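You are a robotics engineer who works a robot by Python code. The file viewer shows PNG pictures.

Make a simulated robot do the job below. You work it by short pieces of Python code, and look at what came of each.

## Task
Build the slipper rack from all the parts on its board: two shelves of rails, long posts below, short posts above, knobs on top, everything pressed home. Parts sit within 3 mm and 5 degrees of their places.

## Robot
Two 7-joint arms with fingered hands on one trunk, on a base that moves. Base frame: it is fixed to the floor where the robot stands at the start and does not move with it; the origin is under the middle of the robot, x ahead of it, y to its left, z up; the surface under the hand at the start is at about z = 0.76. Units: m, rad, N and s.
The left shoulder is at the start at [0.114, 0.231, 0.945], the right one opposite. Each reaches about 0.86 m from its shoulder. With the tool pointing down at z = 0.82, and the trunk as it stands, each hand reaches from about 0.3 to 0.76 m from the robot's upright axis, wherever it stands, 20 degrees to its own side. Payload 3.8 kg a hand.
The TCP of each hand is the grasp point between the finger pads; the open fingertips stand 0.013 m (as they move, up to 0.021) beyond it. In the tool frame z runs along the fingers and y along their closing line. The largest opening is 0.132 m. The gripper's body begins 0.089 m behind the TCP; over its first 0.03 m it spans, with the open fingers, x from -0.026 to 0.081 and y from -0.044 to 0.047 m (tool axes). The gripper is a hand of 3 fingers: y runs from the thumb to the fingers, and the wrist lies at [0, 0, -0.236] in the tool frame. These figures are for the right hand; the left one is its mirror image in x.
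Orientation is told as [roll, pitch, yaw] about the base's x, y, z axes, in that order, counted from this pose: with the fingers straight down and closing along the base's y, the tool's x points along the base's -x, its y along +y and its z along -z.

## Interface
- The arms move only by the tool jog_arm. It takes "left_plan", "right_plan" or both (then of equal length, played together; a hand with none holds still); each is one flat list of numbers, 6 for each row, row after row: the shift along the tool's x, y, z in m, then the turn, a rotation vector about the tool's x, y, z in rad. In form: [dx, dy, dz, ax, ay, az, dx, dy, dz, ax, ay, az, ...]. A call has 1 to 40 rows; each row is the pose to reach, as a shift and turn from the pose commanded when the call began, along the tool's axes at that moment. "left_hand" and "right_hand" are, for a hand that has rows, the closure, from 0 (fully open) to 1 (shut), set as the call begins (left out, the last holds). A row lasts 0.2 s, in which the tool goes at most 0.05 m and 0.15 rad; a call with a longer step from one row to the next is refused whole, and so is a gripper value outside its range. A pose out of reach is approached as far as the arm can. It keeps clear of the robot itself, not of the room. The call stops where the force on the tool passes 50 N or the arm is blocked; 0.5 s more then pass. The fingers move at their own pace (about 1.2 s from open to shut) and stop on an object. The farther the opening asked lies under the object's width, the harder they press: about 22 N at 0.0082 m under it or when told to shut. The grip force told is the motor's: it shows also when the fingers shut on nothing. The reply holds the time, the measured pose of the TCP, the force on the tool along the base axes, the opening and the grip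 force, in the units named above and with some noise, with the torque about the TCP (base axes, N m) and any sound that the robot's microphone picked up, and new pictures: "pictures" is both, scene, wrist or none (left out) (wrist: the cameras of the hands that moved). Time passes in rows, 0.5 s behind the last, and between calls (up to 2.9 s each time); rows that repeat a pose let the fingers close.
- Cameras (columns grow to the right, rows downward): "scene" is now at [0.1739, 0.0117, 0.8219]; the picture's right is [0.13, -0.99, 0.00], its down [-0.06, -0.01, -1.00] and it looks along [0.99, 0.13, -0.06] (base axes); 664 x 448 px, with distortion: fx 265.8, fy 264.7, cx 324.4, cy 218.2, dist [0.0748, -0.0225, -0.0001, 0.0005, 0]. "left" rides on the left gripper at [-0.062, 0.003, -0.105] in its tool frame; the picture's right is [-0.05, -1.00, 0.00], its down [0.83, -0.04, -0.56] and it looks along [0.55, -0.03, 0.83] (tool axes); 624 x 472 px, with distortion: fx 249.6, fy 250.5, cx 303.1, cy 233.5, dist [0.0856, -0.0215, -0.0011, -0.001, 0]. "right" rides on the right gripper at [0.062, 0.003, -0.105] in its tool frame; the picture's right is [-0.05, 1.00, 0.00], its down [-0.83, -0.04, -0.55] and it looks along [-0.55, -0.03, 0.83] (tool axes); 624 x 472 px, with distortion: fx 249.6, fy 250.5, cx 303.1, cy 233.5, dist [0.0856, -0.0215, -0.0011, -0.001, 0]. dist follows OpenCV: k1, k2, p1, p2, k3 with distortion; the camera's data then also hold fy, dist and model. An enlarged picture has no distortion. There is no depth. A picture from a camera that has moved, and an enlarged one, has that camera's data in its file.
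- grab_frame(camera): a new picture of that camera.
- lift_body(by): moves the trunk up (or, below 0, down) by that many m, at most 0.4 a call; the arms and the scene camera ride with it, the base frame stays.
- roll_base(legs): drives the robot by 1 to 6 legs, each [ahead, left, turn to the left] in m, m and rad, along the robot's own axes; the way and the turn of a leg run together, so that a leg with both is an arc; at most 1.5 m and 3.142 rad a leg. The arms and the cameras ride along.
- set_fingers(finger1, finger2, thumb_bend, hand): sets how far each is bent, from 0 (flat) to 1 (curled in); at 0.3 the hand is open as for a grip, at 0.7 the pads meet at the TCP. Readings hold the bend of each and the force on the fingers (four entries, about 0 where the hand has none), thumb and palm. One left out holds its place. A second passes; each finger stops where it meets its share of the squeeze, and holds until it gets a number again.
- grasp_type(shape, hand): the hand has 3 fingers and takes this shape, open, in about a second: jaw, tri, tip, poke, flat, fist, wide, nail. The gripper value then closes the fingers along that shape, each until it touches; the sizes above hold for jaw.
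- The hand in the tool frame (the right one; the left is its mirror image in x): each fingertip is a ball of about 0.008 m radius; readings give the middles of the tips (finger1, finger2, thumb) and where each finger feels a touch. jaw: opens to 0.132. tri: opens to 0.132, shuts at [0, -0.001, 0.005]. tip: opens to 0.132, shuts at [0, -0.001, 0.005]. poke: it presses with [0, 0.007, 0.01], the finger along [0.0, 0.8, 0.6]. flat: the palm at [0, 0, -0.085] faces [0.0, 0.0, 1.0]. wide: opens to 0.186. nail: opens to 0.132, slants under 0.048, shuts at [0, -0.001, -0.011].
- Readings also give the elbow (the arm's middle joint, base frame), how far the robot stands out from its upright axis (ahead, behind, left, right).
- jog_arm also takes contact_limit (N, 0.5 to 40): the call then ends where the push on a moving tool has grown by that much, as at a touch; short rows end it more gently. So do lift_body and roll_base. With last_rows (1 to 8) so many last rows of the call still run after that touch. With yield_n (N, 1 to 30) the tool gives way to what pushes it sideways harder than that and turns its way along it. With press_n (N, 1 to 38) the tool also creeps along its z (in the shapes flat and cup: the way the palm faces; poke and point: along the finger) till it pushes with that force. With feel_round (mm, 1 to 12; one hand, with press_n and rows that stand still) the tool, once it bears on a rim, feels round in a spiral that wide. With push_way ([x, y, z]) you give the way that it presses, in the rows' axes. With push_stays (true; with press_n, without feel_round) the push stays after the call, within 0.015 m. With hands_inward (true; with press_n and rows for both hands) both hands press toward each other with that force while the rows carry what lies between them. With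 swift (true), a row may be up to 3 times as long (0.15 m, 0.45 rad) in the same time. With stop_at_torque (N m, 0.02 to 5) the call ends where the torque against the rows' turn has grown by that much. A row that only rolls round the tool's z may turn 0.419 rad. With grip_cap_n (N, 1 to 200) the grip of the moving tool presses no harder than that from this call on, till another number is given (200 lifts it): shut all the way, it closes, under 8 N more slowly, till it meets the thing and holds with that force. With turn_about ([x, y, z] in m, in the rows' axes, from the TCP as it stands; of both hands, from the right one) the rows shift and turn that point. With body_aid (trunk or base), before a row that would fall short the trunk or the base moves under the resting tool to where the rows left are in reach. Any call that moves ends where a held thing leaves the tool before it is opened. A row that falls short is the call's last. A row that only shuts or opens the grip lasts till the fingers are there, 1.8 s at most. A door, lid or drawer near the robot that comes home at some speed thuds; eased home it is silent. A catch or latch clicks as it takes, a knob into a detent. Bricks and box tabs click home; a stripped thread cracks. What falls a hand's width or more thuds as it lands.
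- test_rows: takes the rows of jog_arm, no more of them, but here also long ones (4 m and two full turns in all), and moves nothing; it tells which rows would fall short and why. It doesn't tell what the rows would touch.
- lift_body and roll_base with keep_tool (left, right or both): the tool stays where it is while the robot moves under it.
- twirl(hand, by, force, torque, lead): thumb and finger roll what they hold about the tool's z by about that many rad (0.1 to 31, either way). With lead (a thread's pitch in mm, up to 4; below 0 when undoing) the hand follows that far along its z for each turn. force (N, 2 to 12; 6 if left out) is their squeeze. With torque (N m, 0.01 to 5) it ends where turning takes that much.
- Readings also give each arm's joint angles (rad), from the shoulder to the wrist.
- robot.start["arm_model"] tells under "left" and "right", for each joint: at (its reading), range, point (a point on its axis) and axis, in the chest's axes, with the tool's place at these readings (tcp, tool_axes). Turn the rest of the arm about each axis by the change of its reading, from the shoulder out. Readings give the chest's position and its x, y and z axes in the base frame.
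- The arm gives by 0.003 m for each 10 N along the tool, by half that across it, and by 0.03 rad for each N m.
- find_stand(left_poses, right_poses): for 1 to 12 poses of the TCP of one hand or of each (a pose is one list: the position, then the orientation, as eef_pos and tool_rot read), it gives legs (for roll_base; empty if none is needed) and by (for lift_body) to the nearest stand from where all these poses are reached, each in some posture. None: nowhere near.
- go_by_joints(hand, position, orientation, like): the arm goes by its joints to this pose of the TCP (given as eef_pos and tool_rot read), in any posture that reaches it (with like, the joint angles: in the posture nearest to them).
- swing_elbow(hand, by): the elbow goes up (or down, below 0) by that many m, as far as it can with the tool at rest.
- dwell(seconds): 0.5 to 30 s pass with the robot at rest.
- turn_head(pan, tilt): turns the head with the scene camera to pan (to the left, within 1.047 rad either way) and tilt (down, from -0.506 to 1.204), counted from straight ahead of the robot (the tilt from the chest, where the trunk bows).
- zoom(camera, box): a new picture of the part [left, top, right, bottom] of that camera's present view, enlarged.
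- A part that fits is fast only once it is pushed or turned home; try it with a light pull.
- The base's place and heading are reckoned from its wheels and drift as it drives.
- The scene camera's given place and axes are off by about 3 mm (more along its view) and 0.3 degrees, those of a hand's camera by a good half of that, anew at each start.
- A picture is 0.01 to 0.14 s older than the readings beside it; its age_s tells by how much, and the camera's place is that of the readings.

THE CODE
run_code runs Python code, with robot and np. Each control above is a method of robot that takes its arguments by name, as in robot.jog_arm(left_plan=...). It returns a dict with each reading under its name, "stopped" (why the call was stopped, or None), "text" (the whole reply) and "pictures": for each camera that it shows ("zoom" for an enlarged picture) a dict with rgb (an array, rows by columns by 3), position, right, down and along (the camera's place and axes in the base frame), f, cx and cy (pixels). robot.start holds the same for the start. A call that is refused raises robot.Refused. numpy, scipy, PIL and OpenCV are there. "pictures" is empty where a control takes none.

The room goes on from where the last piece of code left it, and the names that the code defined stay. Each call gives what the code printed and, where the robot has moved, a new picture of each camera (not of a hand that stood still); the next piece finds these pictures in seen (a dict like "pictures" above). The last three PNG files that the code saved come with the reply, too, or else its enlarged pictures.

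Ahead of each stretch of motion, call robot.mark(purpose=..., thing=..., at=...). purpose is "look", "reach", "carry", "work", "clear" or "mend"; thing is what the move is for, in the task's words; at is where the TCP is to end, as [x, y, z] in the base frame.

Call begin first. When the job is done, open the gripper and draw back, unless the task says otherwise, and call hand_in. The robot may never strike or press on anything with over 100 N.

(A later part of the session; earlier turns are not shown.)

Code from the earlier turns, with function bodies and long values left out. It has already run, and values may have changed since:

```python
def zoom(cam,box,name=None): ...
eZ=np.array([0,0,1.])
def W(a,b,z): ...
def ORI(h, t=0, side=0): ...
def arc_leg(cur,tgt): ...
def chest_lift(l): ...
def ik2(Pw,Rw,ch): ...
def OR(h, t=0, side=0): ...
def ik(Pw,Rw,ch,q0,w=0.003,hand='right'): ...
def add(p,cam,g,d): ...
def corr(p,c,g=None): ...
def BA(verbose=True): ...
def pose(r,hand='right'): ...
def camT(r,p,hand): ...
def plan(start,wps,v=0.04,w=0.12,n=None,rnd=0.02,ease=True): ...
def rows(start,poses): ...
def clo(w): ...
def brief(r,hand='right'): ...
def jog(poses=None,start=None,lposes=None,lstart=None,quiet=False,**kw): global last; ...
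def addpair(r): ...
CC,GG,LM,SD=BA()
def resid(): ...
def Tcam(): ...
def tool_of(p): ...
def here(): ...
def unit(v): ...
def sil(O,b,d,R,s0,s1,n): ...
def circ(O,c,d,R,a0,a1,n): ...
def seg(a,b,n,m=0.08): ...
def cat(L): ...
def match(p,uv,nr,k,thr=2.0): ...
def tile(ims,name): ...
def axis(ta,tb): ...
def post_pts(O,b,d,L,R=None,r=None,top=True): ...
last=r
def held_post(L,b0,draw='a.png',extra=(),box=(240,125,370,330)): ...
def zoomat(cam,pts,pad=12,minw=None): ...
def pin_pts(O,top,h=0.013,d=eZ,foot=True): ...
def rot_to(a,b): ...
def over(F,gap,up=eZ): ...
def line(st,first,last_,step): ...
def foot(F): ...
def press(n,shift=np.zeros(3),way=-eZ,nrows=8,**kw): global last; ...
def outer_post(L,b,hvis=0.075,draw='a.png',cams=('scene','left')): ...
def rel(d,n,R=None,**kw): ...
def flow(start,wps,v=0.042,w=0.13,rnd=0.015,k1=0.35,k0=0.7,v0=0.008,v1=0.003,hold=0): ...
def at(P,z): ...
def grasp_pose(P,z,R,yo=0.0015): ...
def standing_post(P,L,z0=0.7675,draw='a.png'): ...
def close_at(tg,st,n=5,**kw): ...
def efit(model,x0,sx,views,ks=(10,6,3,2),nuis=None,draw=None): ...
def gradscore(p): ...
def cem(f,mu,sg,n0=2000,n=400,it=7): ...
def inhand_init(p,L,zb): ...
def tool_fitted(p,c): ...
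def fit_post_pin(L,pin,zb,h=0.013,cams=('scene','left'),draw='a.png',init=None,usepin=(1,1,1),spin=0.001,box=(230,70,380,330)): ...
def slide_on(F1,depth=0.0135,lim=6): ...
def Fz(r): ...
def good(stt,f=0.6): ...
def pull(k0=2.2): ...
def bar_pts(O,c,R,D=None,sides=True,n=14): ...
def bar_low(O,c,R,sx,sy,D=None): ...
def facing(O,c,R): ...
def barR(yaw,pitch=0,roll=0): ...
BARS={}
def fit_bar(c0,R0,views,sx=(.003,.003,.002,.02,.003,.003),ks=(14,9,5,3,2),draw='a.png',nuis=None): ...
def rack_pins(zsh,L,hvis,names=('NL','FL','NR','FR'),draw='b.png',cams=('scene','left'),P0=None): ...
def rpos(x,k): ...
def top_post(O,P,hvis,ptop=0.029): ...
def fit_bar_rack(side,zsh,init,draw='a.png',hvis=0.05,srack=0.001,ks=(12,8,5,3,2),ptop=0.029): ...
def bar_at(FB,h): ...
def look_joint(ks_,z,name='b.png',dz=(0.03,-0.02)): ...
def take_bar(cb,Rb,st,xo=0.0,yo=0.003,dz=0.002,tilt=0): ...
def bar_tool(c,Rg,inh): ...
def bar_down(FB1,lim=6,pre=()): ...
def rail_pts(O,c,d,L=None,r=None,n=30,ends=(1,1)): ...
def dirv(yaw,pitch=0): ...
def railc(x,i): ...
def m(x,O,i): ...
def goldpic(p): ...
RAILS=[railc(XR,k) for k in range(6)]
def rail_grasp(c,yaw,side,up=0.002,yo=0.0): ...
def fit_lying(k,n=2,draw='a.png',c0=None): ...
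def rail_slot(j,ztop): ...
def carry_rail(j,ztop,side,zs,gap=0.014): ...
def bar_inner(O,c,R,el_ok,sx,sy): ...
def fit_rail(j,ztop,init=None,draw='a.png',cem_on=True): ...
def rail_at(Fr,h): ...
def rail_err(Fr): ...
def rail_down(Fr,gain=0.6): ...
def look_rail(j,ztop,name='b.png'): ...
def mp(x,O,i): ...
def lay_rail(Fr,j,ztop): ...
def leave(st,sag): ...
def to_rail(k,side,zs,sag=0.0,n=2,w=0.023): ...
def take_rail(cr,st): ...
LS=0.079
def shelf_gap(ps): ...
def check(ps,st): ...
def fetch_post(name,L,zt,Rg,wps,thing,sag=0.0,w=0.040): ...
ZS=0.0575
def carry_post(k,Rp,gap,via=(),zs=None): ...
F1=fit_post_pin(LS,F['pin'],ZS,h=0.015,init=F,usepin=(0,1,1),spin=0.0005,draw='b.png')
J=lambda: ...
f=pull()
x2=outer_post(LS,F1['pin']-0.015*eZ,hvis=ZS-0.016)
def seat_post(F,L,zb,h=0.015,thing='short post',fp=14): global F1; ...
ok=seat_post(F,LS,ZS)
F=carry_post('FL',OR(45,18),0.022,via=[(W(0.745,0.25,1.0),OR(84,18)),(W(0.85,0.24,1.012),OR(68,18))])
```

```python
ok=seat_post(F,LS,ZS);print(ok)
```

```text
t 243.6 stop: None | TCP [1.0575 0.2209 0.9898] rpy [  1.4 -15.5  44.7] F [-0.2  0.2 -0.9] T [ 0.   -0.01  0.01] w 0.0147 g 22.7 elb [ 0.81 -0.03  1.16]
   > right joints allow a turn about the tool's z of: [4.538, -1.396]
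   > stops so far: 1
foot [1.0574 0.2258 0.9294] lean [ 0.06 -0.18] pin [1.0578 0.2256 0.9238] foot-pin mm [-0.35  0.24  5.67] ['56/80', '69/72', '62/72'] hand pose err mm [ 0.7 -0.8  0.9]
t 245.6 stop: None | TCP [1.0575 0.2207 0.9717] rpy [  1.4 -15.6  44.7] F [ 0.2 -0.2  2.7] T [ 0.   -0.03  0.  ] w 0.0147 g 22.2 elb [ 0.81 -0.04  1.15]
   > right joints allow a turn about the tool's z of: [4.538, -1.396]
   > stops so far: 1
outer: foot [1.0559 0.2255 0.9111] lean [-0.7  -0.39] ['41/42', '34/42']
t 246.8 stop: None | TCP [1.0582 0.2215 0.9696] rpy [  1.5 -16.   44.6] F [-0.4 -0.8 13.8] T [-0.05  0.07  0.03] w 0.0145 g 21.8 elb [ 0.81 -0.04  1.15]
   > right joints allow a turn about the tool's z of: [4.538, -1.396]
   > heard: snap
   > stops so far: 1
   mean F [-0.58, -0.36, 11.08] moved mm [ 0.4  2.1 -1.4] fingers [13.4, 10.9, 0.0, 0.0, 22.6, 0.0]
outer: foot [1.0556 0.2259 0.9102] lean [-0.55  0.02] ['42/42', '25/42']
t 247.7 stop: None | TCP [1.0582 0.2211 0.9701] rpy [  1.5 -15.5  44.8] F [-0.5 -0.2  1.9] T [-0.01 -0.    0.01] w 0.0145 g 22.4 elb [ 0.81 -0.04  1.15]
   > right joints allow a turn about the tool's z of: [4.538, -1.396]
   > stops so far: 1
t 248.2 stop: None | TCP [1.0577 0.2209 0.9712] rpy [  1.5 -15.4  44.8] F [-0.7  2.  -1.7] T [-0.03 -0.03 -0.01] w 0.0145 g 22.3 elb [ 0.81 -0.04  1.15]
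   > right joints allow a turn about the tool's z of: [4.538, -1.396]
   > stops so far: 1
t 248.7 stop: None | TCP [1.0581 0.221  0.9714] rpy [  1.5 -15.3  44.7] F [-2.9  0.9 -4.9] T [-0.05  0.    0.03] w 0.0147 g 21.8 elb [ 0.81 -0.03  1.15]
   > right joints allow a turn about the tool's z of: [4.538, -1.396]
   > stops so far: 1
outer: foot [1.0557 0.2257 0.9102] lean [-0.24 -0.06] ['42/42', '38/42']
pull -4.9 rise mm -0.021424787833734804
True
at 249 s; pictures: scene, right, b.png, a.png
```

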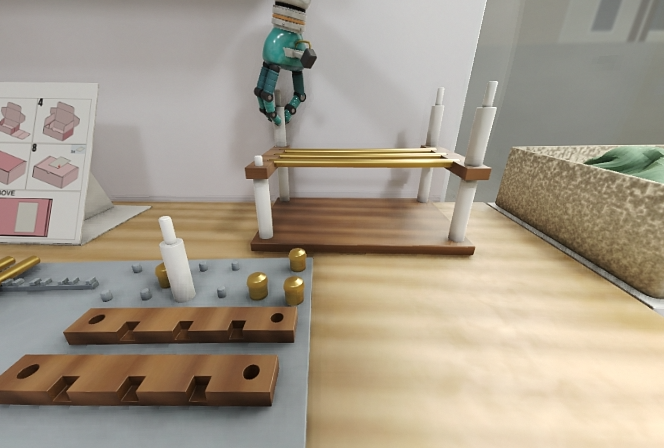

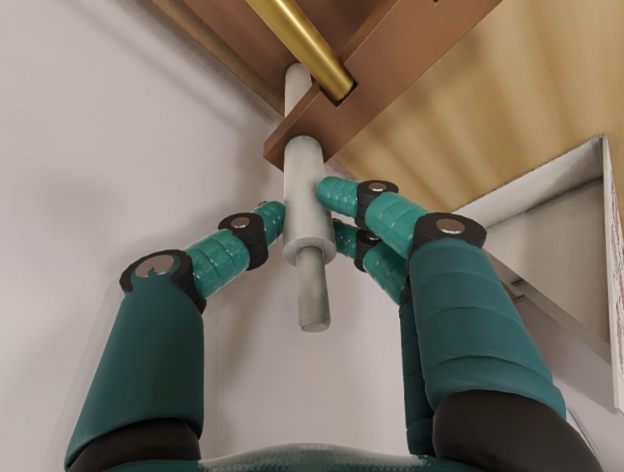

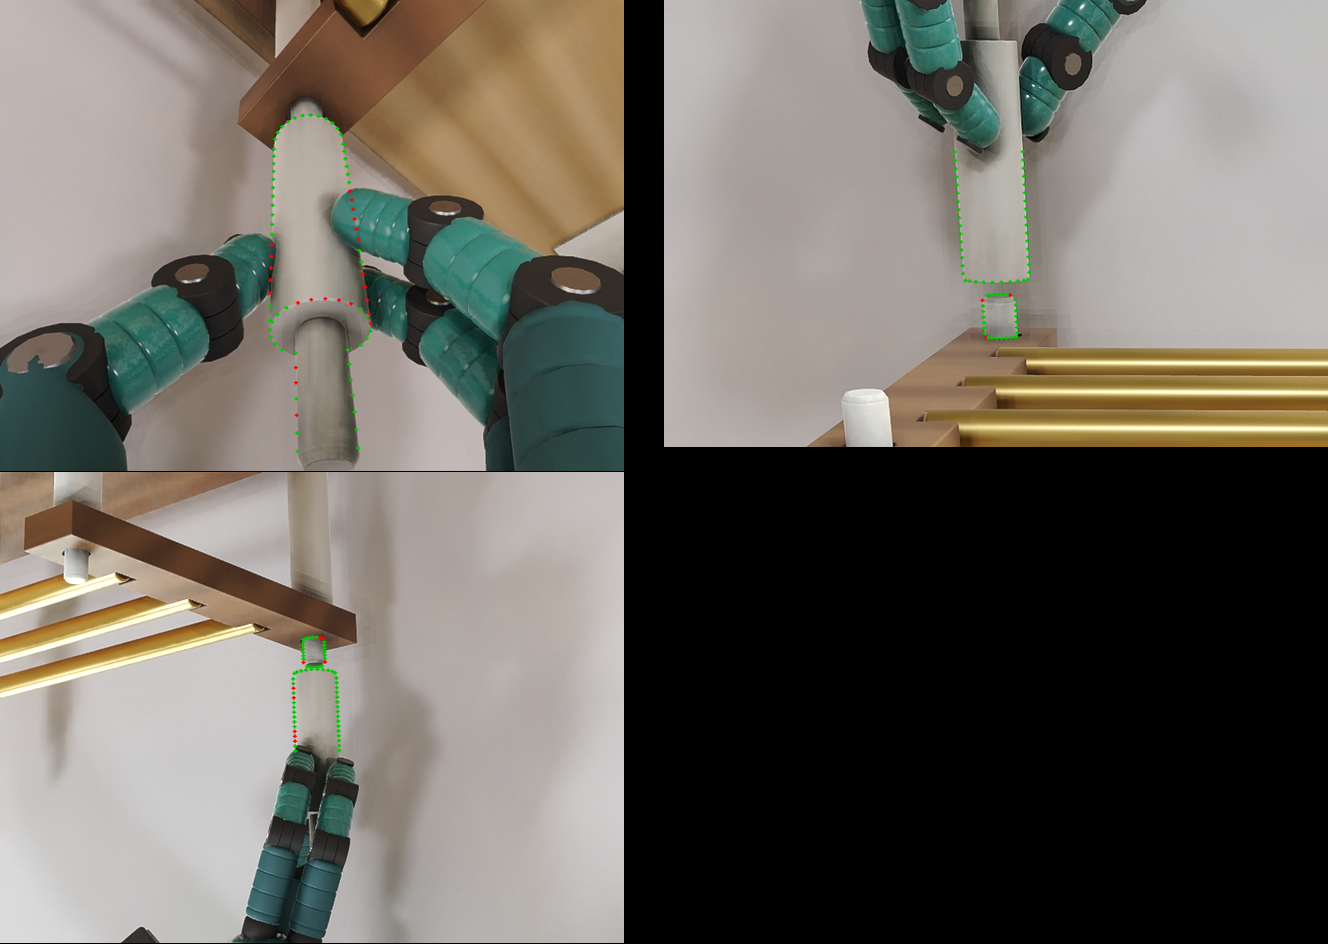

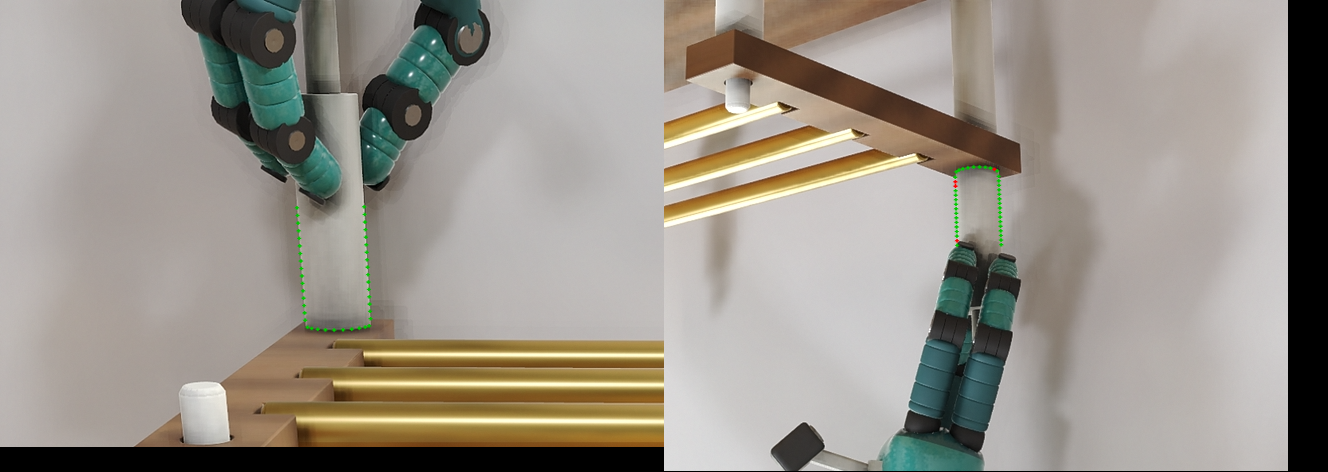

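```python
import inspect
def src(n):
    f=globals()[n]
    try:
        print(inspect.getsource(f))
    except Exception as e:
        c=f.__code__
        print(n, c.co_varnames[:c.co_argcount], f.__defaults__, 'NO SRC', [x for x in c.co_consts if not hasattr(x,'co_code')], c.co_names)
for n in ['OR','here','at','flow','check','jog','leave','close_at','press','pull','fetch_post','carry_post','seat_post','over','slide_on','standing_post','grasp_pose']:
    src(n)
print(LM); print(BARS); print(RAILS)
```

```text
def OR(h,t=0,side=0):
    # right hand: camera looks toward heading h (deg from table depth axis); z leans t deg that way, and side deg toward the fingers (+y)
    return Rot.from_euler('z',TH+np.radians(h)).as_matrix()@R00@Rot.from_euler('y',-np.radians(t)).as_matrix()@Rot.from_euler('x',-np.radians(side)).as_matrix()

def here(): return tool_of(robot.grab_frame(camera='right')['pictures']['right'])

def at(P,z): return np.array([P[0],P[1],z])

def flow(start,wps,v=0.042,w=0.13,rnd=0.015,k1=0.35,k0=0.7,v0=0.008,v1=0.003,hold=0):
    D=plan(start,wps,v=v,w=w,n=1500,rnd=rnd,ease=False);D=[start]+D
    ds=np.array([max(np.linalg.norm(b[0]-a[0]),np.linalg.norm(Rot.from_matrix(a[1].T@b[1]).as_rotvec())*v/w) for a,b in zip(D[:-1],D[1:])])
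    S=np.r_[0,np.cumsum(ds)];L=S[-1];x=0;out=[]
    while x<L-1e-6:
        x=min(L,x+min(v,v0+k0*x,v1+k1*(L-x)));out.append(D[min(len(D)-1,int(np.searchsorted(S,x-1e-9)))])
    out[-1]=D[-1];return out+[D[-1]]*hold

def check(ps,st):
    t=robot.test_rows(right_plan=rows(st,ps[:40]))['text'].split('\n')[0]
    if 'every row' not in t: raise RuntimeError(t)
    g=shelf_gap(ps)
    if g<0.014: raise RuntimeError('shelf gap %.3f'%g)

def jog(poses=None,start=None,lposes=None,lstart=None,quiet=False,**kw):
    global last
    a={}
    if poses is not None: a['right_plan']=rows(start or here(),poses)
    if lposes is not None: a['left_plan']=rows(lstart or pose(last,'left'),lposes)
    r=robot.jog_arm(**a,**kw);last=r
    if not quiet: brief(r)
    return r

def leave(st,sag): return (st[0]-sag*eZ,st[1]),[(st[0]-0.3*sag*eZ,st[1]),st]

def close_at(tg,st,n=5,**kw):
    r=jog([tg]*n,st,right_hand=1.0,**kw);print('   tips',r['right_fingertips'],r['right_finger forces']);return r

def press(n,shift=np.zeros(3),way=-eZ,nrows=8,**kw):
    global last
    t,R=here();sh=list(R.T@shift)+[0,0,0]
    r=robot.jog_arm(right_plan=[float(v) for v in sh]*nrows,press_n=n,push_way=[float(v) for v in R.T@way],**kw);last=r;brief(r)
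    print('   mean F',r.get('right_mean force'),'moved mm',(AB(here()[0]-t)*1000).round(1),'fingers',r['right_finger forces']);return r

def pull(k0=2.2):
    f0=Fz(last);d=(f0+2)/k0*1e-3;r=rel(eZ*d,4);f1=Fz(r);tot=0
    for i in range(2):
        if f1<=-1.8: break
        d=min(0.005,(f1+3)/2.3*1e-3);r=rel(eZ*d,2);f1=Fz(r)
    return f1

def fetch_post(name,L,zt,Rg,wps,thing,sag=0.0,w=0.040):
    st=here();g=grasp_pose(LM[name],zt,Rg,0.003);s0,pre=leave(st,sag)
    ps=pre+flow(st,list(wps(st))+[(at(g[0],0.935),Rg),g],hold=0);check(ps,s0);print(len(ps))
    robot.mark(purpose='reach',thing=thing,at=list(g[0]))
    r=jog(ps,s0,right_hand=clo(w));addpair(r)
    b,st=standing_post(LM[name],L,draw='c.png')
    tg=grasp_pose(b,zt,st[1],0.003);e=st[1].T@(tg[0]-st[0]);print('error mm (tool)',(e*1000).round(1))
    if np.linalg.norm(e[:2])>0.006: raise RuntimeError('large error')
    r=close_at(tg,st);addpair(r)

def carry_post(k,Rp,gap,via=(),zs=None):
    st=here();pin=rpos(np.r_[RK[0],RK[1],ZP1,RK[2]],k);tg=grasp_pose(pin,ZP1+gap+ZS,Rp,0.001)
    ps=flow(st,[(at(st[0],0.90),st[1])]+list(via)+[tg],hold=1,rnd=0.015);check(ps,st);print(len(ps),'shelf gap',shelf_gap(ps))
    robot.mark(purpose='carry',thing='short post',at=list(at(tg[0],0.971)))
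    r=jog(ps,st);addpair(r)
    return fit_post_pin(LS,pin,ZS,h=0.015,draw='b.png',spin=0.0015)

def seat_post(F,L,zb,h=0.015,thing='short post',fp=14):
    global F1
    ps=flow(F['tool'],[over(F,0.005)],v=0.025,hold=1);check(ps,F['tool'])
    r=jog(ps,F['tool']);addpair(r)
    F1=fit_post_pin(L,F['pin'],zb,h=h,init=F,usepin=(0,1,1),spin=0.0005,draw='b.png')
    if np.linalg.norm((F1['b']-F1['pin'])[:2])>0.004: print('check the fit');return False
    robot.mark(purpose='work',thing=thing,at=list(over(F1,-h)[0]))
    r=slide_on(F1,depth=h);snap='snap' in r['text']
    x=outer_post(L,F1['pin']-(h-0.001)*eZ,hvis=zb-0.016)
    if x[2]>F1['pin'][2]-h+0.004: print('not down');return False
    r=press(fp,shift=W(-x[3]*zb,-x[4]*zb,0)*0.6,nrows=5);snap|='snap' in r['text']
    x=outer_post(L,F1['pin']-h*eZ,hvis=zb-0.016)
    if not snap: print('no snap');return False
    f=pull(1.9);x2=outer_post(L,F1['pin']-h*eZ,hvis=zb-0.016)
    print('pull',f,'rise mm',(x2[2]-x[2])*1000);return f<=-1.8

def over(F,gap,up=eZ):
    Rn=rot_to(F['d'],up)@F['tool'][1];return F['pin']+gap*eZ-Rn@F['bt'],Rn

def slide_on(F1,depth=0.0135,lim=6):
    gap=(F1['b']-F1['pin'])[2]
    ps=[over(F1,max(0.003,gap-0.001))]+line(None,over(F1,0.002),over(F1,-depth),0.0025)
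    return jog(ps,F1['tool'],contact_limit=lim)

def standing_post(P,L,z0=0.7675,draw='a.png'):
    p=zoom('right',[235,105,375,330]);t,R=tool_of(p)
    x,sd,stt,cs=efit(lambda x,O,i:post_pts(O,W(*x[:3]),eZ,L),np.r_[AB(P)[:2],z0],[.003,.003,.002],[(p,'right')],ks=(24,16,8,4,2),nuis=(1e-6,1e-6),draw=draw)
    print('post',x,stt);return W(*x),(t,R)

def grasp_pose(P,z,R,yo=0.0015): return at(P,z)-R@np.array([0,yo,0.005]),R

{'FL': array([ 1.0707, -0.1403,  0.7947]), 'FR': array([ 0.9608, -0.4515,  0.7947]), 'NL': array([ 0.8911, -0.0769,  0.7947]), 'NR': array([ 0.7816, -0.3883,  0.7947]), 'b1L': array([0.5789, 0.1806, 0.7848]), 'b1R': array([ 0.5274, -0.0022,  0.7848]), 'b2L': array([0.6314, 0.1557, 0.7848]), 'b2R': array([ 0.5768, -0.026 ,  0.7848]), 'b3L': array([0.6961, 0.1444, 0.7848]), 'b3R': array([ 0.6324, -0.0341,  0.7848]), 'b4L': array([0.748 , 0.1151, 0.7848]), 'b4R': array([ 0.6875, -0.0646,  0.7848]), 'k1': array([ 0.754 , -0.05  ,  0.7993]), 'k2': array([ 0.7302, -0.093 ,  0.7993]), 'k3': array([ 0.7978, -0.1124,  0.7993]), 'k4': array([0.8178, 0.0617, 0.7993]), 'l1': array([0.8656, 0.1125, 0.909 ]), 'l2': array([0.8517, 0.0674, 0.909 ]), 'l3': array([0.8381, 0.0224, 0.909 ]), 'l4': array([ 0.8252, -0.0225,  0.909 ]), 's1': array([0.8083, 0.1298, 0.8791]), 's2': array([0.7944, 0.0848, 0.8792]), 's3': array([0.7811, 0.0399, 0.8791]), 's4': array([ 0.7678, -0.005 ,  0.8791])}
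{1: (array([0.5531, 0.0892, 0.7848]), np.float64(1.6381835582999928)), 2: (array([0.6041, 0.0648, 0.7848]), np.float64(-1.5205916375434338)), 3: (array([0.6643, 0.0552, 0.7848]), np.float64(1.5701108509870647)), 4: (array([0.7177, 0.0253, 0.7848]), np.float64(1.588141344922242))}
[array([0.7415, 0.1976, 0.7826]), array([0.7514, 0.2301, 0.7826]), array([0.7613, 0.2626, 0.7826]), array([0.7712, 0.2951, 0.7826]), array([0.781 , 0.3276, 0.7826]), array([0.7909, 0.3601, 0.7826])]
at 249 s; pictures: none, as the robot has not moved
```

```python
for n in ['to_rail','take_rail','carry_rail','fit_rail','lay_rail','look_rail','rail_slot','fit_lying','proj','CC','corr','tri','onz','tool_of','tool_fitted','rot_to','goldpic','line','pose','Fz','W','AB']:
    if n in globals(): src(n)
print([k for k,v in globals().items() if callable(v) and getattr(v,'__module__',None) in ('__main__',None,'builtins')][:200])
p=zoom('scene',[0,0,664,448],'s.png')
```

```text
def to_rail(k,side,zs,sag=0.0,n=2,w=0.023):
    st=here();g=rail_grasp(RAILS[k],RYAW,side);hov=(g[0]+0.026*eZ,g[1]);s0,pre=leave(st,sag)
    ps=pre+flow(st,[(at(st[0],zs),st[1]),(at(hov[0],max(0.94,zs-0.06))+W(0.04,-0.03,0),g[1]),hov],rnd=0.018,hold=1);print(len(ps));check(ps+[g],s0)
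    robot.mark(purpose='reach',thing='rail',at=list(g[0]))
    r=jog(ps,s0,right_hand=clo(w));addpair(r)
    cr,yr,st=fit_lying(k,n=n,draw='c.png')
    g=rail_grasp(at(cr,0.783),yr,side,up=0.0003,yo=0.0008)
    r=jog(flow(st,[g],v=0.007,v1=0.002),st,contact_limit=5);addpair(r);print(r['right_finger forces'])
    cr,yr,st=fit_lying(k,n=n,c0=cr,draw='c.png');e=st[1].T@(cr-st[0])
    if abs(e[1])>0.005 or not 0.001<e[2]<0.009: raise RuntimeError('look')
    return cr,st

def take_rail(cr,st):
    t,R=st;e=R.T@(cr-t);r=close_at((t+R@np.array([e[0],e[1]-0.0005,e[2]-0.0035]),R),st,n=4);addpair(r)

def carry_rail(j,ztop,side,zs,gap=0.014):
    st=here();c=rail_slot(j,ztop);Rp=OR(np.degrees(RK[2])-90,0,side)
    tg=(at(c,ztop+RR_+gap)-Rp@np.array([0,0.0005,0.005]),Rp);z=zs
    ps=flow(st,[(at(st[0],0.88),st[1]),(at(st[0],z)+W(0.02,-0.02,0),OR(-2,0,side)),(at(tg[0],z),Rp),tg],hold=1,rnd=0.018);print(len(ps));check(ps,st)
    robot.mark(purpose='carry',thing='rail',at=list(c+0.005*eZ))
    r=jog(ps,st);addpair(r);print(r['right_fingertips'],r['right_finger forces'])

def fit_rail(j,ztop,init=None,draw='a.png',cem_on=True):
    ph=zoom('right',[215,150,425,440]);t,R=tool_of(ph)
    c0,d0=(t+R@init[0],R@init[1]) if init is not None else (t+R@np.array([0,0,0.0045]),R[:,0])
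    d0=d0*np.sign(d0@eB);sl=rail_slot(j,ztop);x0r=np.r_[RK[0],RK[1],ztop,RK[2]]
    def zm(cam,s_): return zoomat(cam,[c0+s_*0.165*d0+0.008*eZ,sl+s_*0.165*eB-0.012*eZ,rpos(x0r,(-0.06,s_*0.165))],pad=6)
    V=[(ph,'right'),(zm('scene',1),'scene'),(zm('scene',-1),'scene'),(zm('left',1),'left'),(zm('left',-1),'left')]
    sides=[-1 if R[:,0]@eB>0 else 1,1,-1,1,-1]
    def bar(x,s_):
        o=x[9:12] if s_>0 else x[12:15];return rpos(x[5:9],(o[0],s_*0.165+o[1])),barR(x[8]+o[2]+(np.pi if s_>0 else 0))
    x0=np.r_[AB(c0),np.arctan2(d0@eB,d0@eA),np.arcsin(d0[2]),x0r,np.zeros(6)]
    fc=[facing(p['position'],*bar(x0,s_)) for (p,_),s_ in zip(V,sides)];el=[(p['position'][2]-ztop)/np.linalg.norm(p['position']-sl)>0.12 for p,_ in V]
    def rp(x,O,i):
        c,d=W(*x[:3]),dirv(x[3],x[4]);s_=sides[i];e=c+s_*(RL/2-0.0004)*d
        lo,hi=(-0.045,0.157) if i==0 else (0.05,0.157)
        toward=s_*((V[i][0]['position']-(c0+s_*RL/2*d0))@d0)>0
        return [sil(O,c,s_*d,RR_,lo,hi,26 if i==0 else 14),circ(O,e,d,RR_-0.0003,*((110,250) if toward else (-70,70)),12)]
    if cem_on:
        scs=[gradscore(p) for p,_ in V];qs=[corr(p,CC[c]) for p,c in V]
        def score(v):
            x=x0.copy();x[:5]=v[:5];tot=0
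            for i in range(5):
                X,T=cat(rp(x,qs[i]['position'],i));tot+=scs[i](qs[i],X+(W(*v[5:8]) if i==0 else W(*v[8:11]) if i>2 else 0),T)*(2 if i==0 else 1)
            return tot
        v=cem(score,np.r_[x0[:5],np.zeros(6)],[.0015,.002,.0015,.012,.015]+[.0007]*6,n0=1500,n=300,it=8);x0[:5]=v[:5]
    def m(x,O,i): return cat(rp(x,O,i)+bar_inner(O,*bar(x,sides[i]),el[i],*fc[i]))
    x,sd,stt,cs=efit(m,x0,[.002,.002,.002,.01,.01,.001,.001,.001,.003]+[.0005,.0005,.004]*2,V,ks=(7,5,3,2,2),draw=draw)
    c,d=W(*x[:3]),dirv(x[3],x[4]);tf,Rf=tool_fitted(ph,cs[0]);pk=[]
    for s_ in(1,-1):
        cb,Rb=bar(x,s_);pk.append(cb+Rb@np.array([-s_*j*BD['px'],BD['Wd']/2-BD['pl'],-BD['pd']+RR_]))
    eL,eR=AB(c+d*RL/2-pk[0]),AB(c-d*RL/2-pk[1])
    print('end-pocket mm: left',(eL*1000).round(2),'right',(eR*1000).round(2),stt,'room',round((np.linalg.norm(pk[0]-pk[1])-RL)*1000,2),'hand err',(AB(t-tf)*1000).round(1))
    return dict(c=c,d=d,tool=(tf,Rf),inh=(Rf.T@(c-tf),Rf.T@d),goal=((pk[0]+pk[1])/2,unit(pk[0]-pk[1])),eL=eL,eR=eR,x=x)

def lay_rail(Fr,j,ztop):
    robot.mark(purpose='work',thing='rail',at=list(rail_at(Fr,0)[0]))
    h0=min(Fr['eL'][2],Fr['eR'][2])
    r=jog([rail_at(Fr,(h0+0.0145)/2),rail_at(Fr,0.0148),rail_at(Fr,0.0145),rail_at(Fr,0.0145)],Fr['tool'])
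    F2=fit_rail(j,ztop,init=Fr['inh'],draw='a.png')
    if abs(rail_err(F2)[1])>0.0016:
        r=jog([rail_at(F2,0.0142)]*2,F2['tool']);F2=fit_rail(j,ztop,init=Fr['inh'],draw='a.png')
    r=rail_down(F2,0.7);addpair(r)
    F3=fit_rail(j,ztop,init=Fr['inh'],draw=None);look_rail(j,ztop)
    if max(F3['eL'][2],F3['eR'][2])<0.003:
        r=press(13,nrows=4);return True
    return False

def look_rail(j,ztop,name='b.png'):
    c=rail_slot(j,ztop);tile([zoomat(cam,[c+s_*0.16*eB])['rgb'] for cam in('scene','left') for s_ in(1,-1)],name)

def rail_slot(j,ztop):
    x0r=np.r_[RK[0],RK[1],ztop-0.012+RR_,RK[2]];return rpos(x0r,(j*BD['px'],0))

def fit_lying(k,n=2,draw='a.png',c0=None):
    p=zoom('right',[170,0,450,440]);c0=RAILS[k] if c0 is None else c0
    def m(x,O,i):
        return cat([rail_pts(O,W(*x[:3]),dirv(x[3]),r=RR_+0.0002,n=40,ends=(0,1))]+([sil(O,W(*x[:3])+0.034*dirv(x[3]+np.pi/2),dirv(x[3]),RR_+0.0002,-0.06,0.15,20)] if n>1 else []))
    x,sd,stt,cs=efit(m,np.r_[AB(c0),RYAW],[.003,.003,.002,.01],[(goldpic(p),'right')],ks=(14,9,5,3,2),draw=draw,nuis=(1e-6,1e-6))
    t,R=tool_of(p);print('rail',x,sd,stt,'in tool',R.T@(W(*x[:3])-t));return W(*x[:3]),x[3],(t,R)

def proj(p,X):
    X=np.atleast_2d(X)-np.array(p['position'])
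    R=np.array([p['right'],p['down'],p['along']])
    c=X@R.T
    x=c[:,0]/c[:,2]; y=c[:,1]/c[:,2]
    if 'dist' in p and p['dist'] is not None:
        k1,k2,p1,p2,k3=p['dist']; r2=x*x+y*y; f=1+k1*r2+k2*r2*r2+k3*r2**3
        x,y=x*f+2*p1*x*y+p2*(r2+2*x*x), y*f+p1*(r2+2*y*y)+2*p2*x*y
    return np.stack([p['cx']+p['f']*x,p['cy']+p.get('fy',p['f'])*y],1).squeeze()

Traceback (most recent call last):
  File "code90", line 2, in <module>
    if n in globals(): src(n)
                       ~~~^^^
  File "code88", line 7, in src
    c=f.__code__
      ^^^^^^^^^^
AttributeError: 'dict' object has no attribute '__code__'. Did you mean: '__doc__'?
at 249 s; pictures: none, as the robot has not moved
```

```python
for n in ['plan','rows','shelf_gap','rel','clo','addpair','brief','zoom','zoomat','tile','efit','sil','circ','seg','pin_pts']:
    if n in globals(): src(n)
p=zoom('scene',[0,0,664,448],'s.png')
```

```text
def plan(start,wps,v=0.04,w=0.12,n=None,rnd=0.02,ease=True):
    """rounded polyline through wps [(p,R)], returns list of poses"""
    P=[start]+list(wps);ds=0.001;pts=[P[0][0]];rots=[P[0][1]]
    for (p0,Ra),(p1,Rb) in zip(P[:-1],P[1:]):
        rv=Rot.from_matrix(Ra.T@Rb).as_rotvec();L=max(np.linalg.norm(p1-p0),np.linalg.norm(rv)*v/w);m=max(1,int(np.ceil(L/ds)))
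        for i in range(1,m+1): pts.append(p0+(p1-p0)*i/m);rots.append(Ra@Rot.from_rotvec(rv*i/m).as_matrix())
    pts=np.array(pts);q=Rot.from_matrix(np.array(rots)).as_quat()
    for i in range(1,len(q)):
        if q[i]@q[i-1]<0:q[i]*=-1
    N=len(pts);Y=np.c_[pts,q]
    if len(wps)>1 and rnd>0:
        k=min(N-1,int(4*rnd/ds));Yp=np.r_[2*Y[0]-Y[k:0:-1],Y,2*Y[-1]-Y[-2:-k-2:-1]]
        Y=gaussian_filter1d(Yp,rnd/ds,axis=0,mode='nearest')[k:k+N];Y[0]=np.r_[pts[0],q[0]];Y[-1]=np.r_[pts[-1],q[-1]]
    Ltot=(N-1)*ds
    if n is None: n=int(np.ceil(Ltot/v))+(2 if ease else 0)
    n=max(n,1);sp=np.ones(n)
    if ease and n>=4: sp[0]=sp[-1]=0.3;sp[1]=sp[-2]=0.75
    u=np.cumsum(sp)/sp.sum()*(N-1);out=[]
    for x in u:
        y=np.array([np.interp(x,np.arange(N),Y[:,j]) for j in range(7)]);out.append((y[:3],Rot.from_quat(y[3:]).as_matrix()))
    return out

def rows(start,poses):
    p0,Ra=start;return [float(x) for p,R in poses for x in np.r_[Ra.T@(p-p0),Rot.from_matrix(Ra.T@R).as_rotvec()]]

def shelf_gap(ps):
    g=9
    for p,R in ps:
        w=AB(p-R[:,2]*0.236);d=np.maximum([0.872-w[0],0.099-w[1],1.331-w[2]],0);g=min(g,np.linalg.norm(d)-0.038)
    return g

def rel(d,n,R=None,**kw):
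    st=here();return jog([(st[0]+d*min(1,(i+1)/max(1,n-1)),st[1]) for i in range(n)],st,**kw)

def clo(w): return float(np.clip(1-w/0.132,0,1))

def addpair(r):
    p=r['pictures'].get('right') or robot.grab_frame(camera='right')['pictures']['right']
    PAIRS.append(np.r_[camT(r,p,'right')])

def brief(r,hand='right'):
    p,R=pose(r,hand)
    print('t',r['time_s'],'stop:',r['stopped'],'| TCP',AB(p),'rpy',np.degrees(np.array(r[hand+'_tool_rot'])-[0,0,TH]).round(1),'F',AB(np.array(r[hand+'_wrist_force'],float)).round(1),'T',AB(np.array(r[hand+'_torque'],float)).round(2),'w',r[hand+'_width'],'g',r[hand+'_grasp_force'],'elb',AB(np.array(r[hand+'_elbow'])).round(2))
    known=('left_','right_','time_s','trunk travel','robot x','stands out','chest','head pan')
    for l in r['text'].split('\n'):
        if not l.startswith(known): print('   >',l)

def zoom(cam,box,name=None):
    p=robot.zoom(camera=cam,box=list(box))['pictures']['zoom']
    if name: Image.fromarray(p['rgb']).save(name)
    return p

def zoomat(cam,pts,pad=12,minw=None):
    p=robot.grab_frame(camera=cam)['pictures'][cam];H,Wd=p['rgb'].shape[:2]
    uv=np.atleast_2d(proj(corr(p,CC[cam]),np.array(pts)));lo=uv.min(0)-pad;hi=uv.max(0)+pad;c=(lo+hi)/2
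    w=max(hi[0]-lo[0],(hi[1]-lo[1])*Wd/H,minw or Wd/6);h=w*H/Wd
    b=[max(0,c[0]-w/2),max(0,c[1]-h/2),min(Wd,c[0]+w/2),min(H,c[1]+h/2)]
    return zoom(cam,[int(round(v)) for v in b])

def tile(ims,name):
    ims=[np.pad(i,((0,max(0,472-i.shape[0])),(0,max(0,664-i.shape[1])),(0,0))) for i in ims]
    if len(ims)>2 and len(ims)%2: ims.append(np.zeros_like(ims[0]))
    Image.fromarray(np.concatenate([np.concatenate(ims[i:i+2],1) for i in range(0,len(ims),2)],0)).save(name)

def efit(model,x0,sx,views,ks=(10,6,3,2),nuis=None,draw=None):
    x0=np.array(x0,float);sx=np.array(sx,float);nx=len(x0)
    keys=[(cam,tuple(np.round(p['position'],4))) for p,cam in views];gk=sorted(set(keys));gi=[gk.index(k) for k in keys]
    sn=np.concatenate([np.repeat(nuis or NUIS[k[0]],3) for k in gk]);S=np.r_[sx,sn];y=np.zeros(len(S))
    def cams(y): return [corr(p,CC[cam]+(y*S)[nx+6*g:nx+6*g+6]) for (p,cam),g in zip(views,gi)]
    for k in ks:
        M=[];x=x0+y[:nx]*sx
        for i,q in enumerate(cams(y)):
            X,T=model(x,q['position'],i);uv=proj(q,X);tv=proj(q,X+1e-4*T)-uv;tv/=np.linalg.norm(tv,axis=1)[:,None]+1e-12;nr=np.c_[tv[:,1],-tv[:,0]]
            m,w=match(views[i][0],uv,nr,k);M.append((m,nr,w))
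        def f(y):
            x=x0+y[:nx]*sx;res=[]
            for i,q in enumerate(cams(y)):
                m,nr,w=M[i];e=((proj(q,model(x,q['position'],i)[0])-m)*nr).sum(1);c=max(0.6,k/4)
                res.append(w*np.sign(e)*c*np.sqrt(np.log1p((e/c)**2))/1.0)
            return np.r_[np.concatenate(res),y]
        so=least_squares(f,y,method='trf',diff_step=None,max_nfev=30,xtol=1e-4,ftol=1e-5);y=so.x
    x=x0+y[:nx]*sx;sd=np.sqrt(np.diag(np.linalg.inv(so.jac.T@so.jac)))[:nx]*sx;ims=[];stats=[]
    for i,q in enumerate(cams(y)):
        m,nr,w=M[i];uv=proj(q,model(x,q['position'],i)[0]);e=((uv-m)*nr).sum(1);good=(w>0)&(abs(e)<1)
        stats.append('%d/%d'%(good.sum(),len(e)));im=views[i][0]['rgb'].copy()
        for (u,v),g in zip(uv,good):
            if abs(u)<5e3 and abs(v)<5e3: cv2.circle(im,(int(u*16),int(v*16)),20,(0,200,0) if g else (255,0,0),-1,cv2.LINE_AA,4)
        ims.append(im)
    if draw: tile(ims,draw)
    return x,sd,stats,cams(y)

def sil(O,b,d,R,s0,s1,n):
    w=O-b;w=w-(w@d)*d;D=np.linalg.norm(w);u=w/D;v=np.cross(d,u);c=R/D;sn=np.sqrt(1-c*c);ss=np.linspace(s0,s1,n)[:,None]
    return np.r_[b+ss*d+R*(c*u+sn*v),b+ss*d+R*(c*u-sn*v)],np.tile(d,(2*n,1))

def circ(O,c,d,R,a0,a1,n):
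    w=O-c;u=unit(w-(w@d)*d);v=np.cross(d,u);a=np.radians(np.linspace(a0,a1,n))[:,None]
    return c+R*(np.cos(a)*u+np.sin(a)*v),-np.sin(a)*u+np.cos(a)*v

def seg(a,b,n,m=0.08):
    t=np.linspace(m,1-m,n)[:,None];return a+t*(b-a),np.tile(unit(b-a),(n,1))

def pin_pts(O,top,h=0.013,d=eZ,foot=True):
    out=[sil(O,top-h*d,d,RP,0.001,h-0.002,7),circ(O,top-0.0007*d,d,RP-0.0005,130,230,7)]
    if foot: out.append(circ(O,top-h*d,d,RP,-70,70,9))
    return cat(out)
at 249 s; pictures: s.png
```

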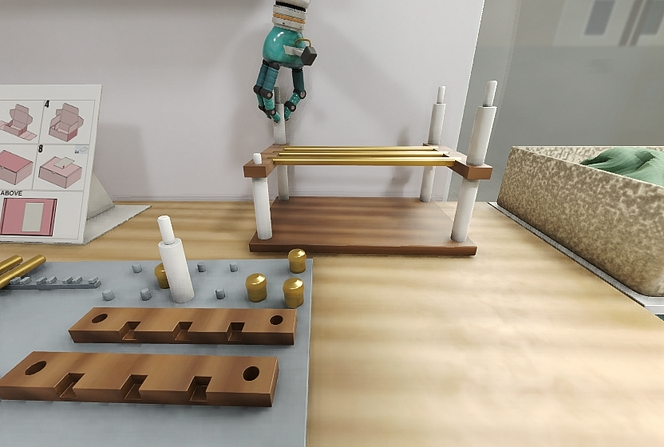

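```python
fetch_post('s3',LS,0.825,OR(90,18),lambda st:[(st[0]+W(-0.042,-0.042,0.012),st[1]),(W(0.86,0.215,1.0),OR(72,18))],'short post',sag=-0.0025,w=0.042)
```

```text
20
t 252.9 stop: None | TCP [0.724  0.2978 0.8301] rpy [ -0.5 -18.   90.1] F [-0.2  0.5  0.4] T [-0.02  0.    0.01] w 0.0418 g 0.0 elb [ 0.81 -0.07  1.06]
   > right joints allow a turn about the tool's z of: [4.712, -1.92]
   > stops so far: 1
post [0.7233 0.2986 0.7695] ['62/80']
error mm (tool) [ 0.6 -1.4  0.7]
t 254.4 stop: None | TCP [0.7269 0.2965 0.8288] rpy [ -0.5 -18.   90.1] F [0.2 0.2 0.3] T [-0.03 -0.01 -0.01] w 0.0158 g 15.2 elb [ 0.8  -0.06  1.06]
   > right joints allow a turn about the tool's z of: [4.712, -1.92]
   > stops so far: 1
   tips [[0.0118, 0.0146, 0.0052], [-0.0119, 0.0159, 0.0053], [0.0002, -0.0157, 0.0036]] [5.9, 4.8, 0.0, 0.0, 10.5, 0.0]
at 254 s; pictures: scene, right, c.png
```

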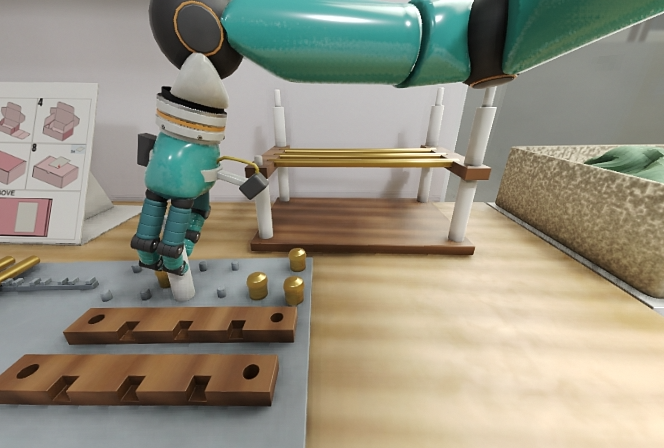

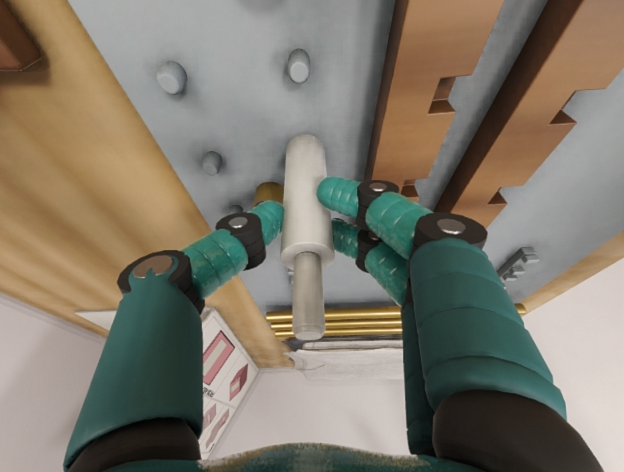

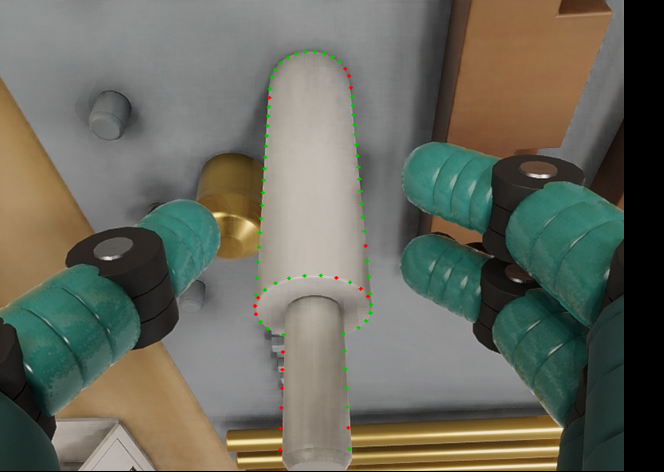

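```python
F=carry_post('NL',OR(80,18),0.022,via=[(W(0.775,0.272,1.008),OR(85,18))])
print(last['right_elbow'])
```

```text
14 shelf gap 0.06215252300388715
t 257.3 stop: None | TCP [0.8685 0.2263 1.0049] rpy [  0.2 -18.   79.9] F [ 1.1 -0.  -0.2] T [ 0.03  0.04 -0.01] w 0.015 g 15.5 elb [ 0.81 -0.13  1.16]
   > right joints allow a turn about the tool's z of: [4.363, -1.396]
   > stops so far: 1
foot [0.8678 0.2325 0.9452] lean [-1.67 -2.28] pin [0.8682 0.2272 0.9235] foot-pin mm [-0.42  5.23 21.72] ['89/110', '69/72', '66/72'] hand pose err mm [-0.2 -1.2  0.4]
[0.7184, -0.3955, 1.1557]
at 257 s; pictures: scene, right, b.png
```

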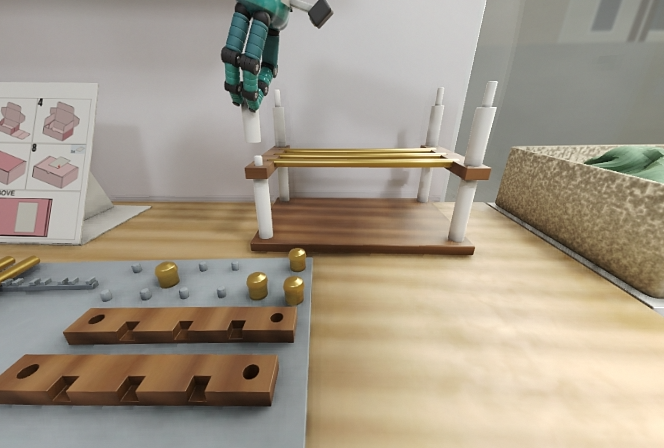

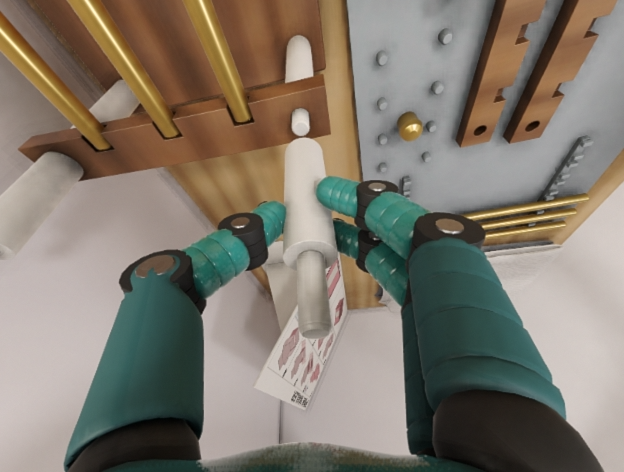

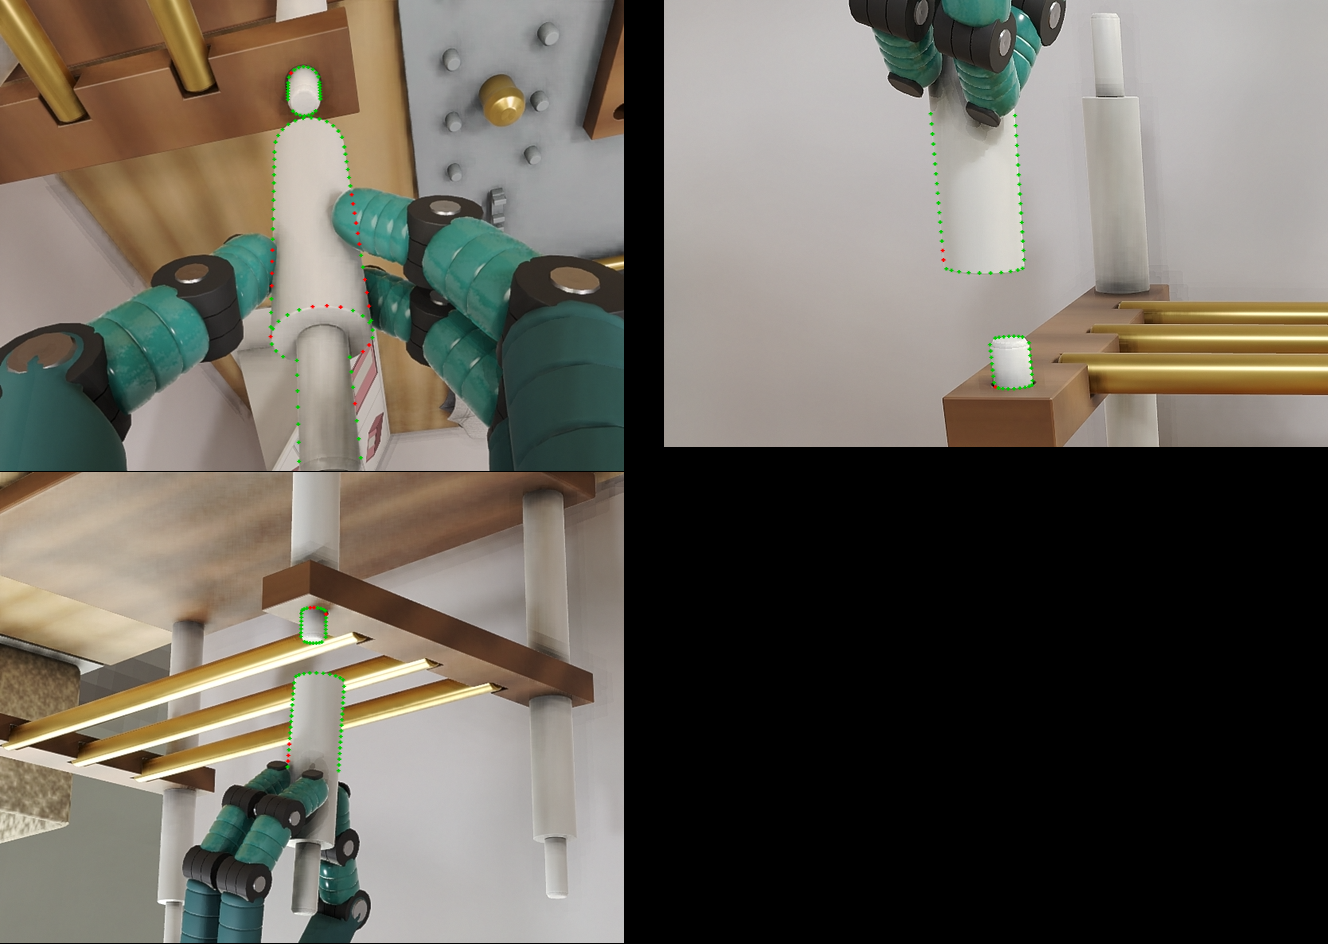

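```python
ok=seat_post(F,LS,ZS);print(ok)
```

```text
t 258.2 stop: None | TCP [0.8694 0.2224 0.9894] rpy [  1.1 -15.6  79.6] F [ 0.3 -0.3  0.2] T [ 0.    0.   -0.02] w 0.015 g 16.1 elb [ 0.81 -0.12  1.15]
   > right joints allow a turn about the tool's z of: [4.363, -1.396]
   > stops so far: 1
foot [0.8676 0.2271 0.9306] lean [-0.3  -0.03] pin [0.8681 0.2273 0.9235] foot-pin mm [-0.56 -0.2   7.15] ['61/80', '66/72', '67/72'] hand pose err mm [-1.3  0.1  0.6]
t 260.5 stop: None | TCP [0.8703 0.222  0.969 ] rpy [  1.7 -15.6  79.5] F [ 0.4 -0.6  4. ] T [ 0.02 -0.03 -0.02] w 0.0151 g 21.8 elb [ 0.81 -0.13  1.14]
   > right joints allow a turn about the tool's z of: [4.363, -1.396]
   > heard: snap
   > stops so far: 1
outer: foot [0.8665 0.2273 0.9098] lean [ 0.12 -0.04] ['38/42', '41/42']
t 261.7 stop: None | TCP [0.8688 0.2224 0.9682] rpy [  1.6 -16.   79.6] F [ 0.4 -2.9 14.9] T [-0.07  0.05  0.05] w 0.0154 g 21.4 elb [ 0.81 -0.13  1.14]
   > right joints allow a turn about the tool's z of: [4.363, -1.396]
   > stops so far: 1
   mean F [-0.11, -1.38, 12.76] moved mm [-1.2  0.6 -1.6] fingers [13.7, 10.5, 0.0, 0.0, 22.6, 0.0]
outer: foot [0.8656 0.2273 0.91  ] lean [0.1  0.04] ['39/42', '39/42']
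t 263.0 stop: None | TCP [0.871  0.2226 0.9698] rpy [  1.6 -15.6  79.5] F [1.6 0.3 0.5] T [ 0.01 -0.06  0.02] w 0.0154 g 15.4 elb [ 0.81 -0.13  1.14]
   > right joints allow a turn about the tool's z of: [4.363, -1.396]
   > stops so far: 1
t 263.9 stop: None | TCP [0.8712 0.2226 0.97  ] rpy [  1.7 -15.4  79.7] F [ 0.7  0.5 -2.5] T [ 0.   -0.01  0.01] w 0.0154 g 22.2 elb [ 0.81 -0.13  1.14]
   > right joints allow a turn about the tool's z of: [4.363, -1.396]
   > stops so far: 1
outer: foot [0.8662 0.2272 0.9099] lean [ 0.01 -0.14] ['39/42', '36/42']
pull -2.5 rise mm -0.1281362289559107
True
at 264 s; pictures: scene, right, b.png, a.png
```

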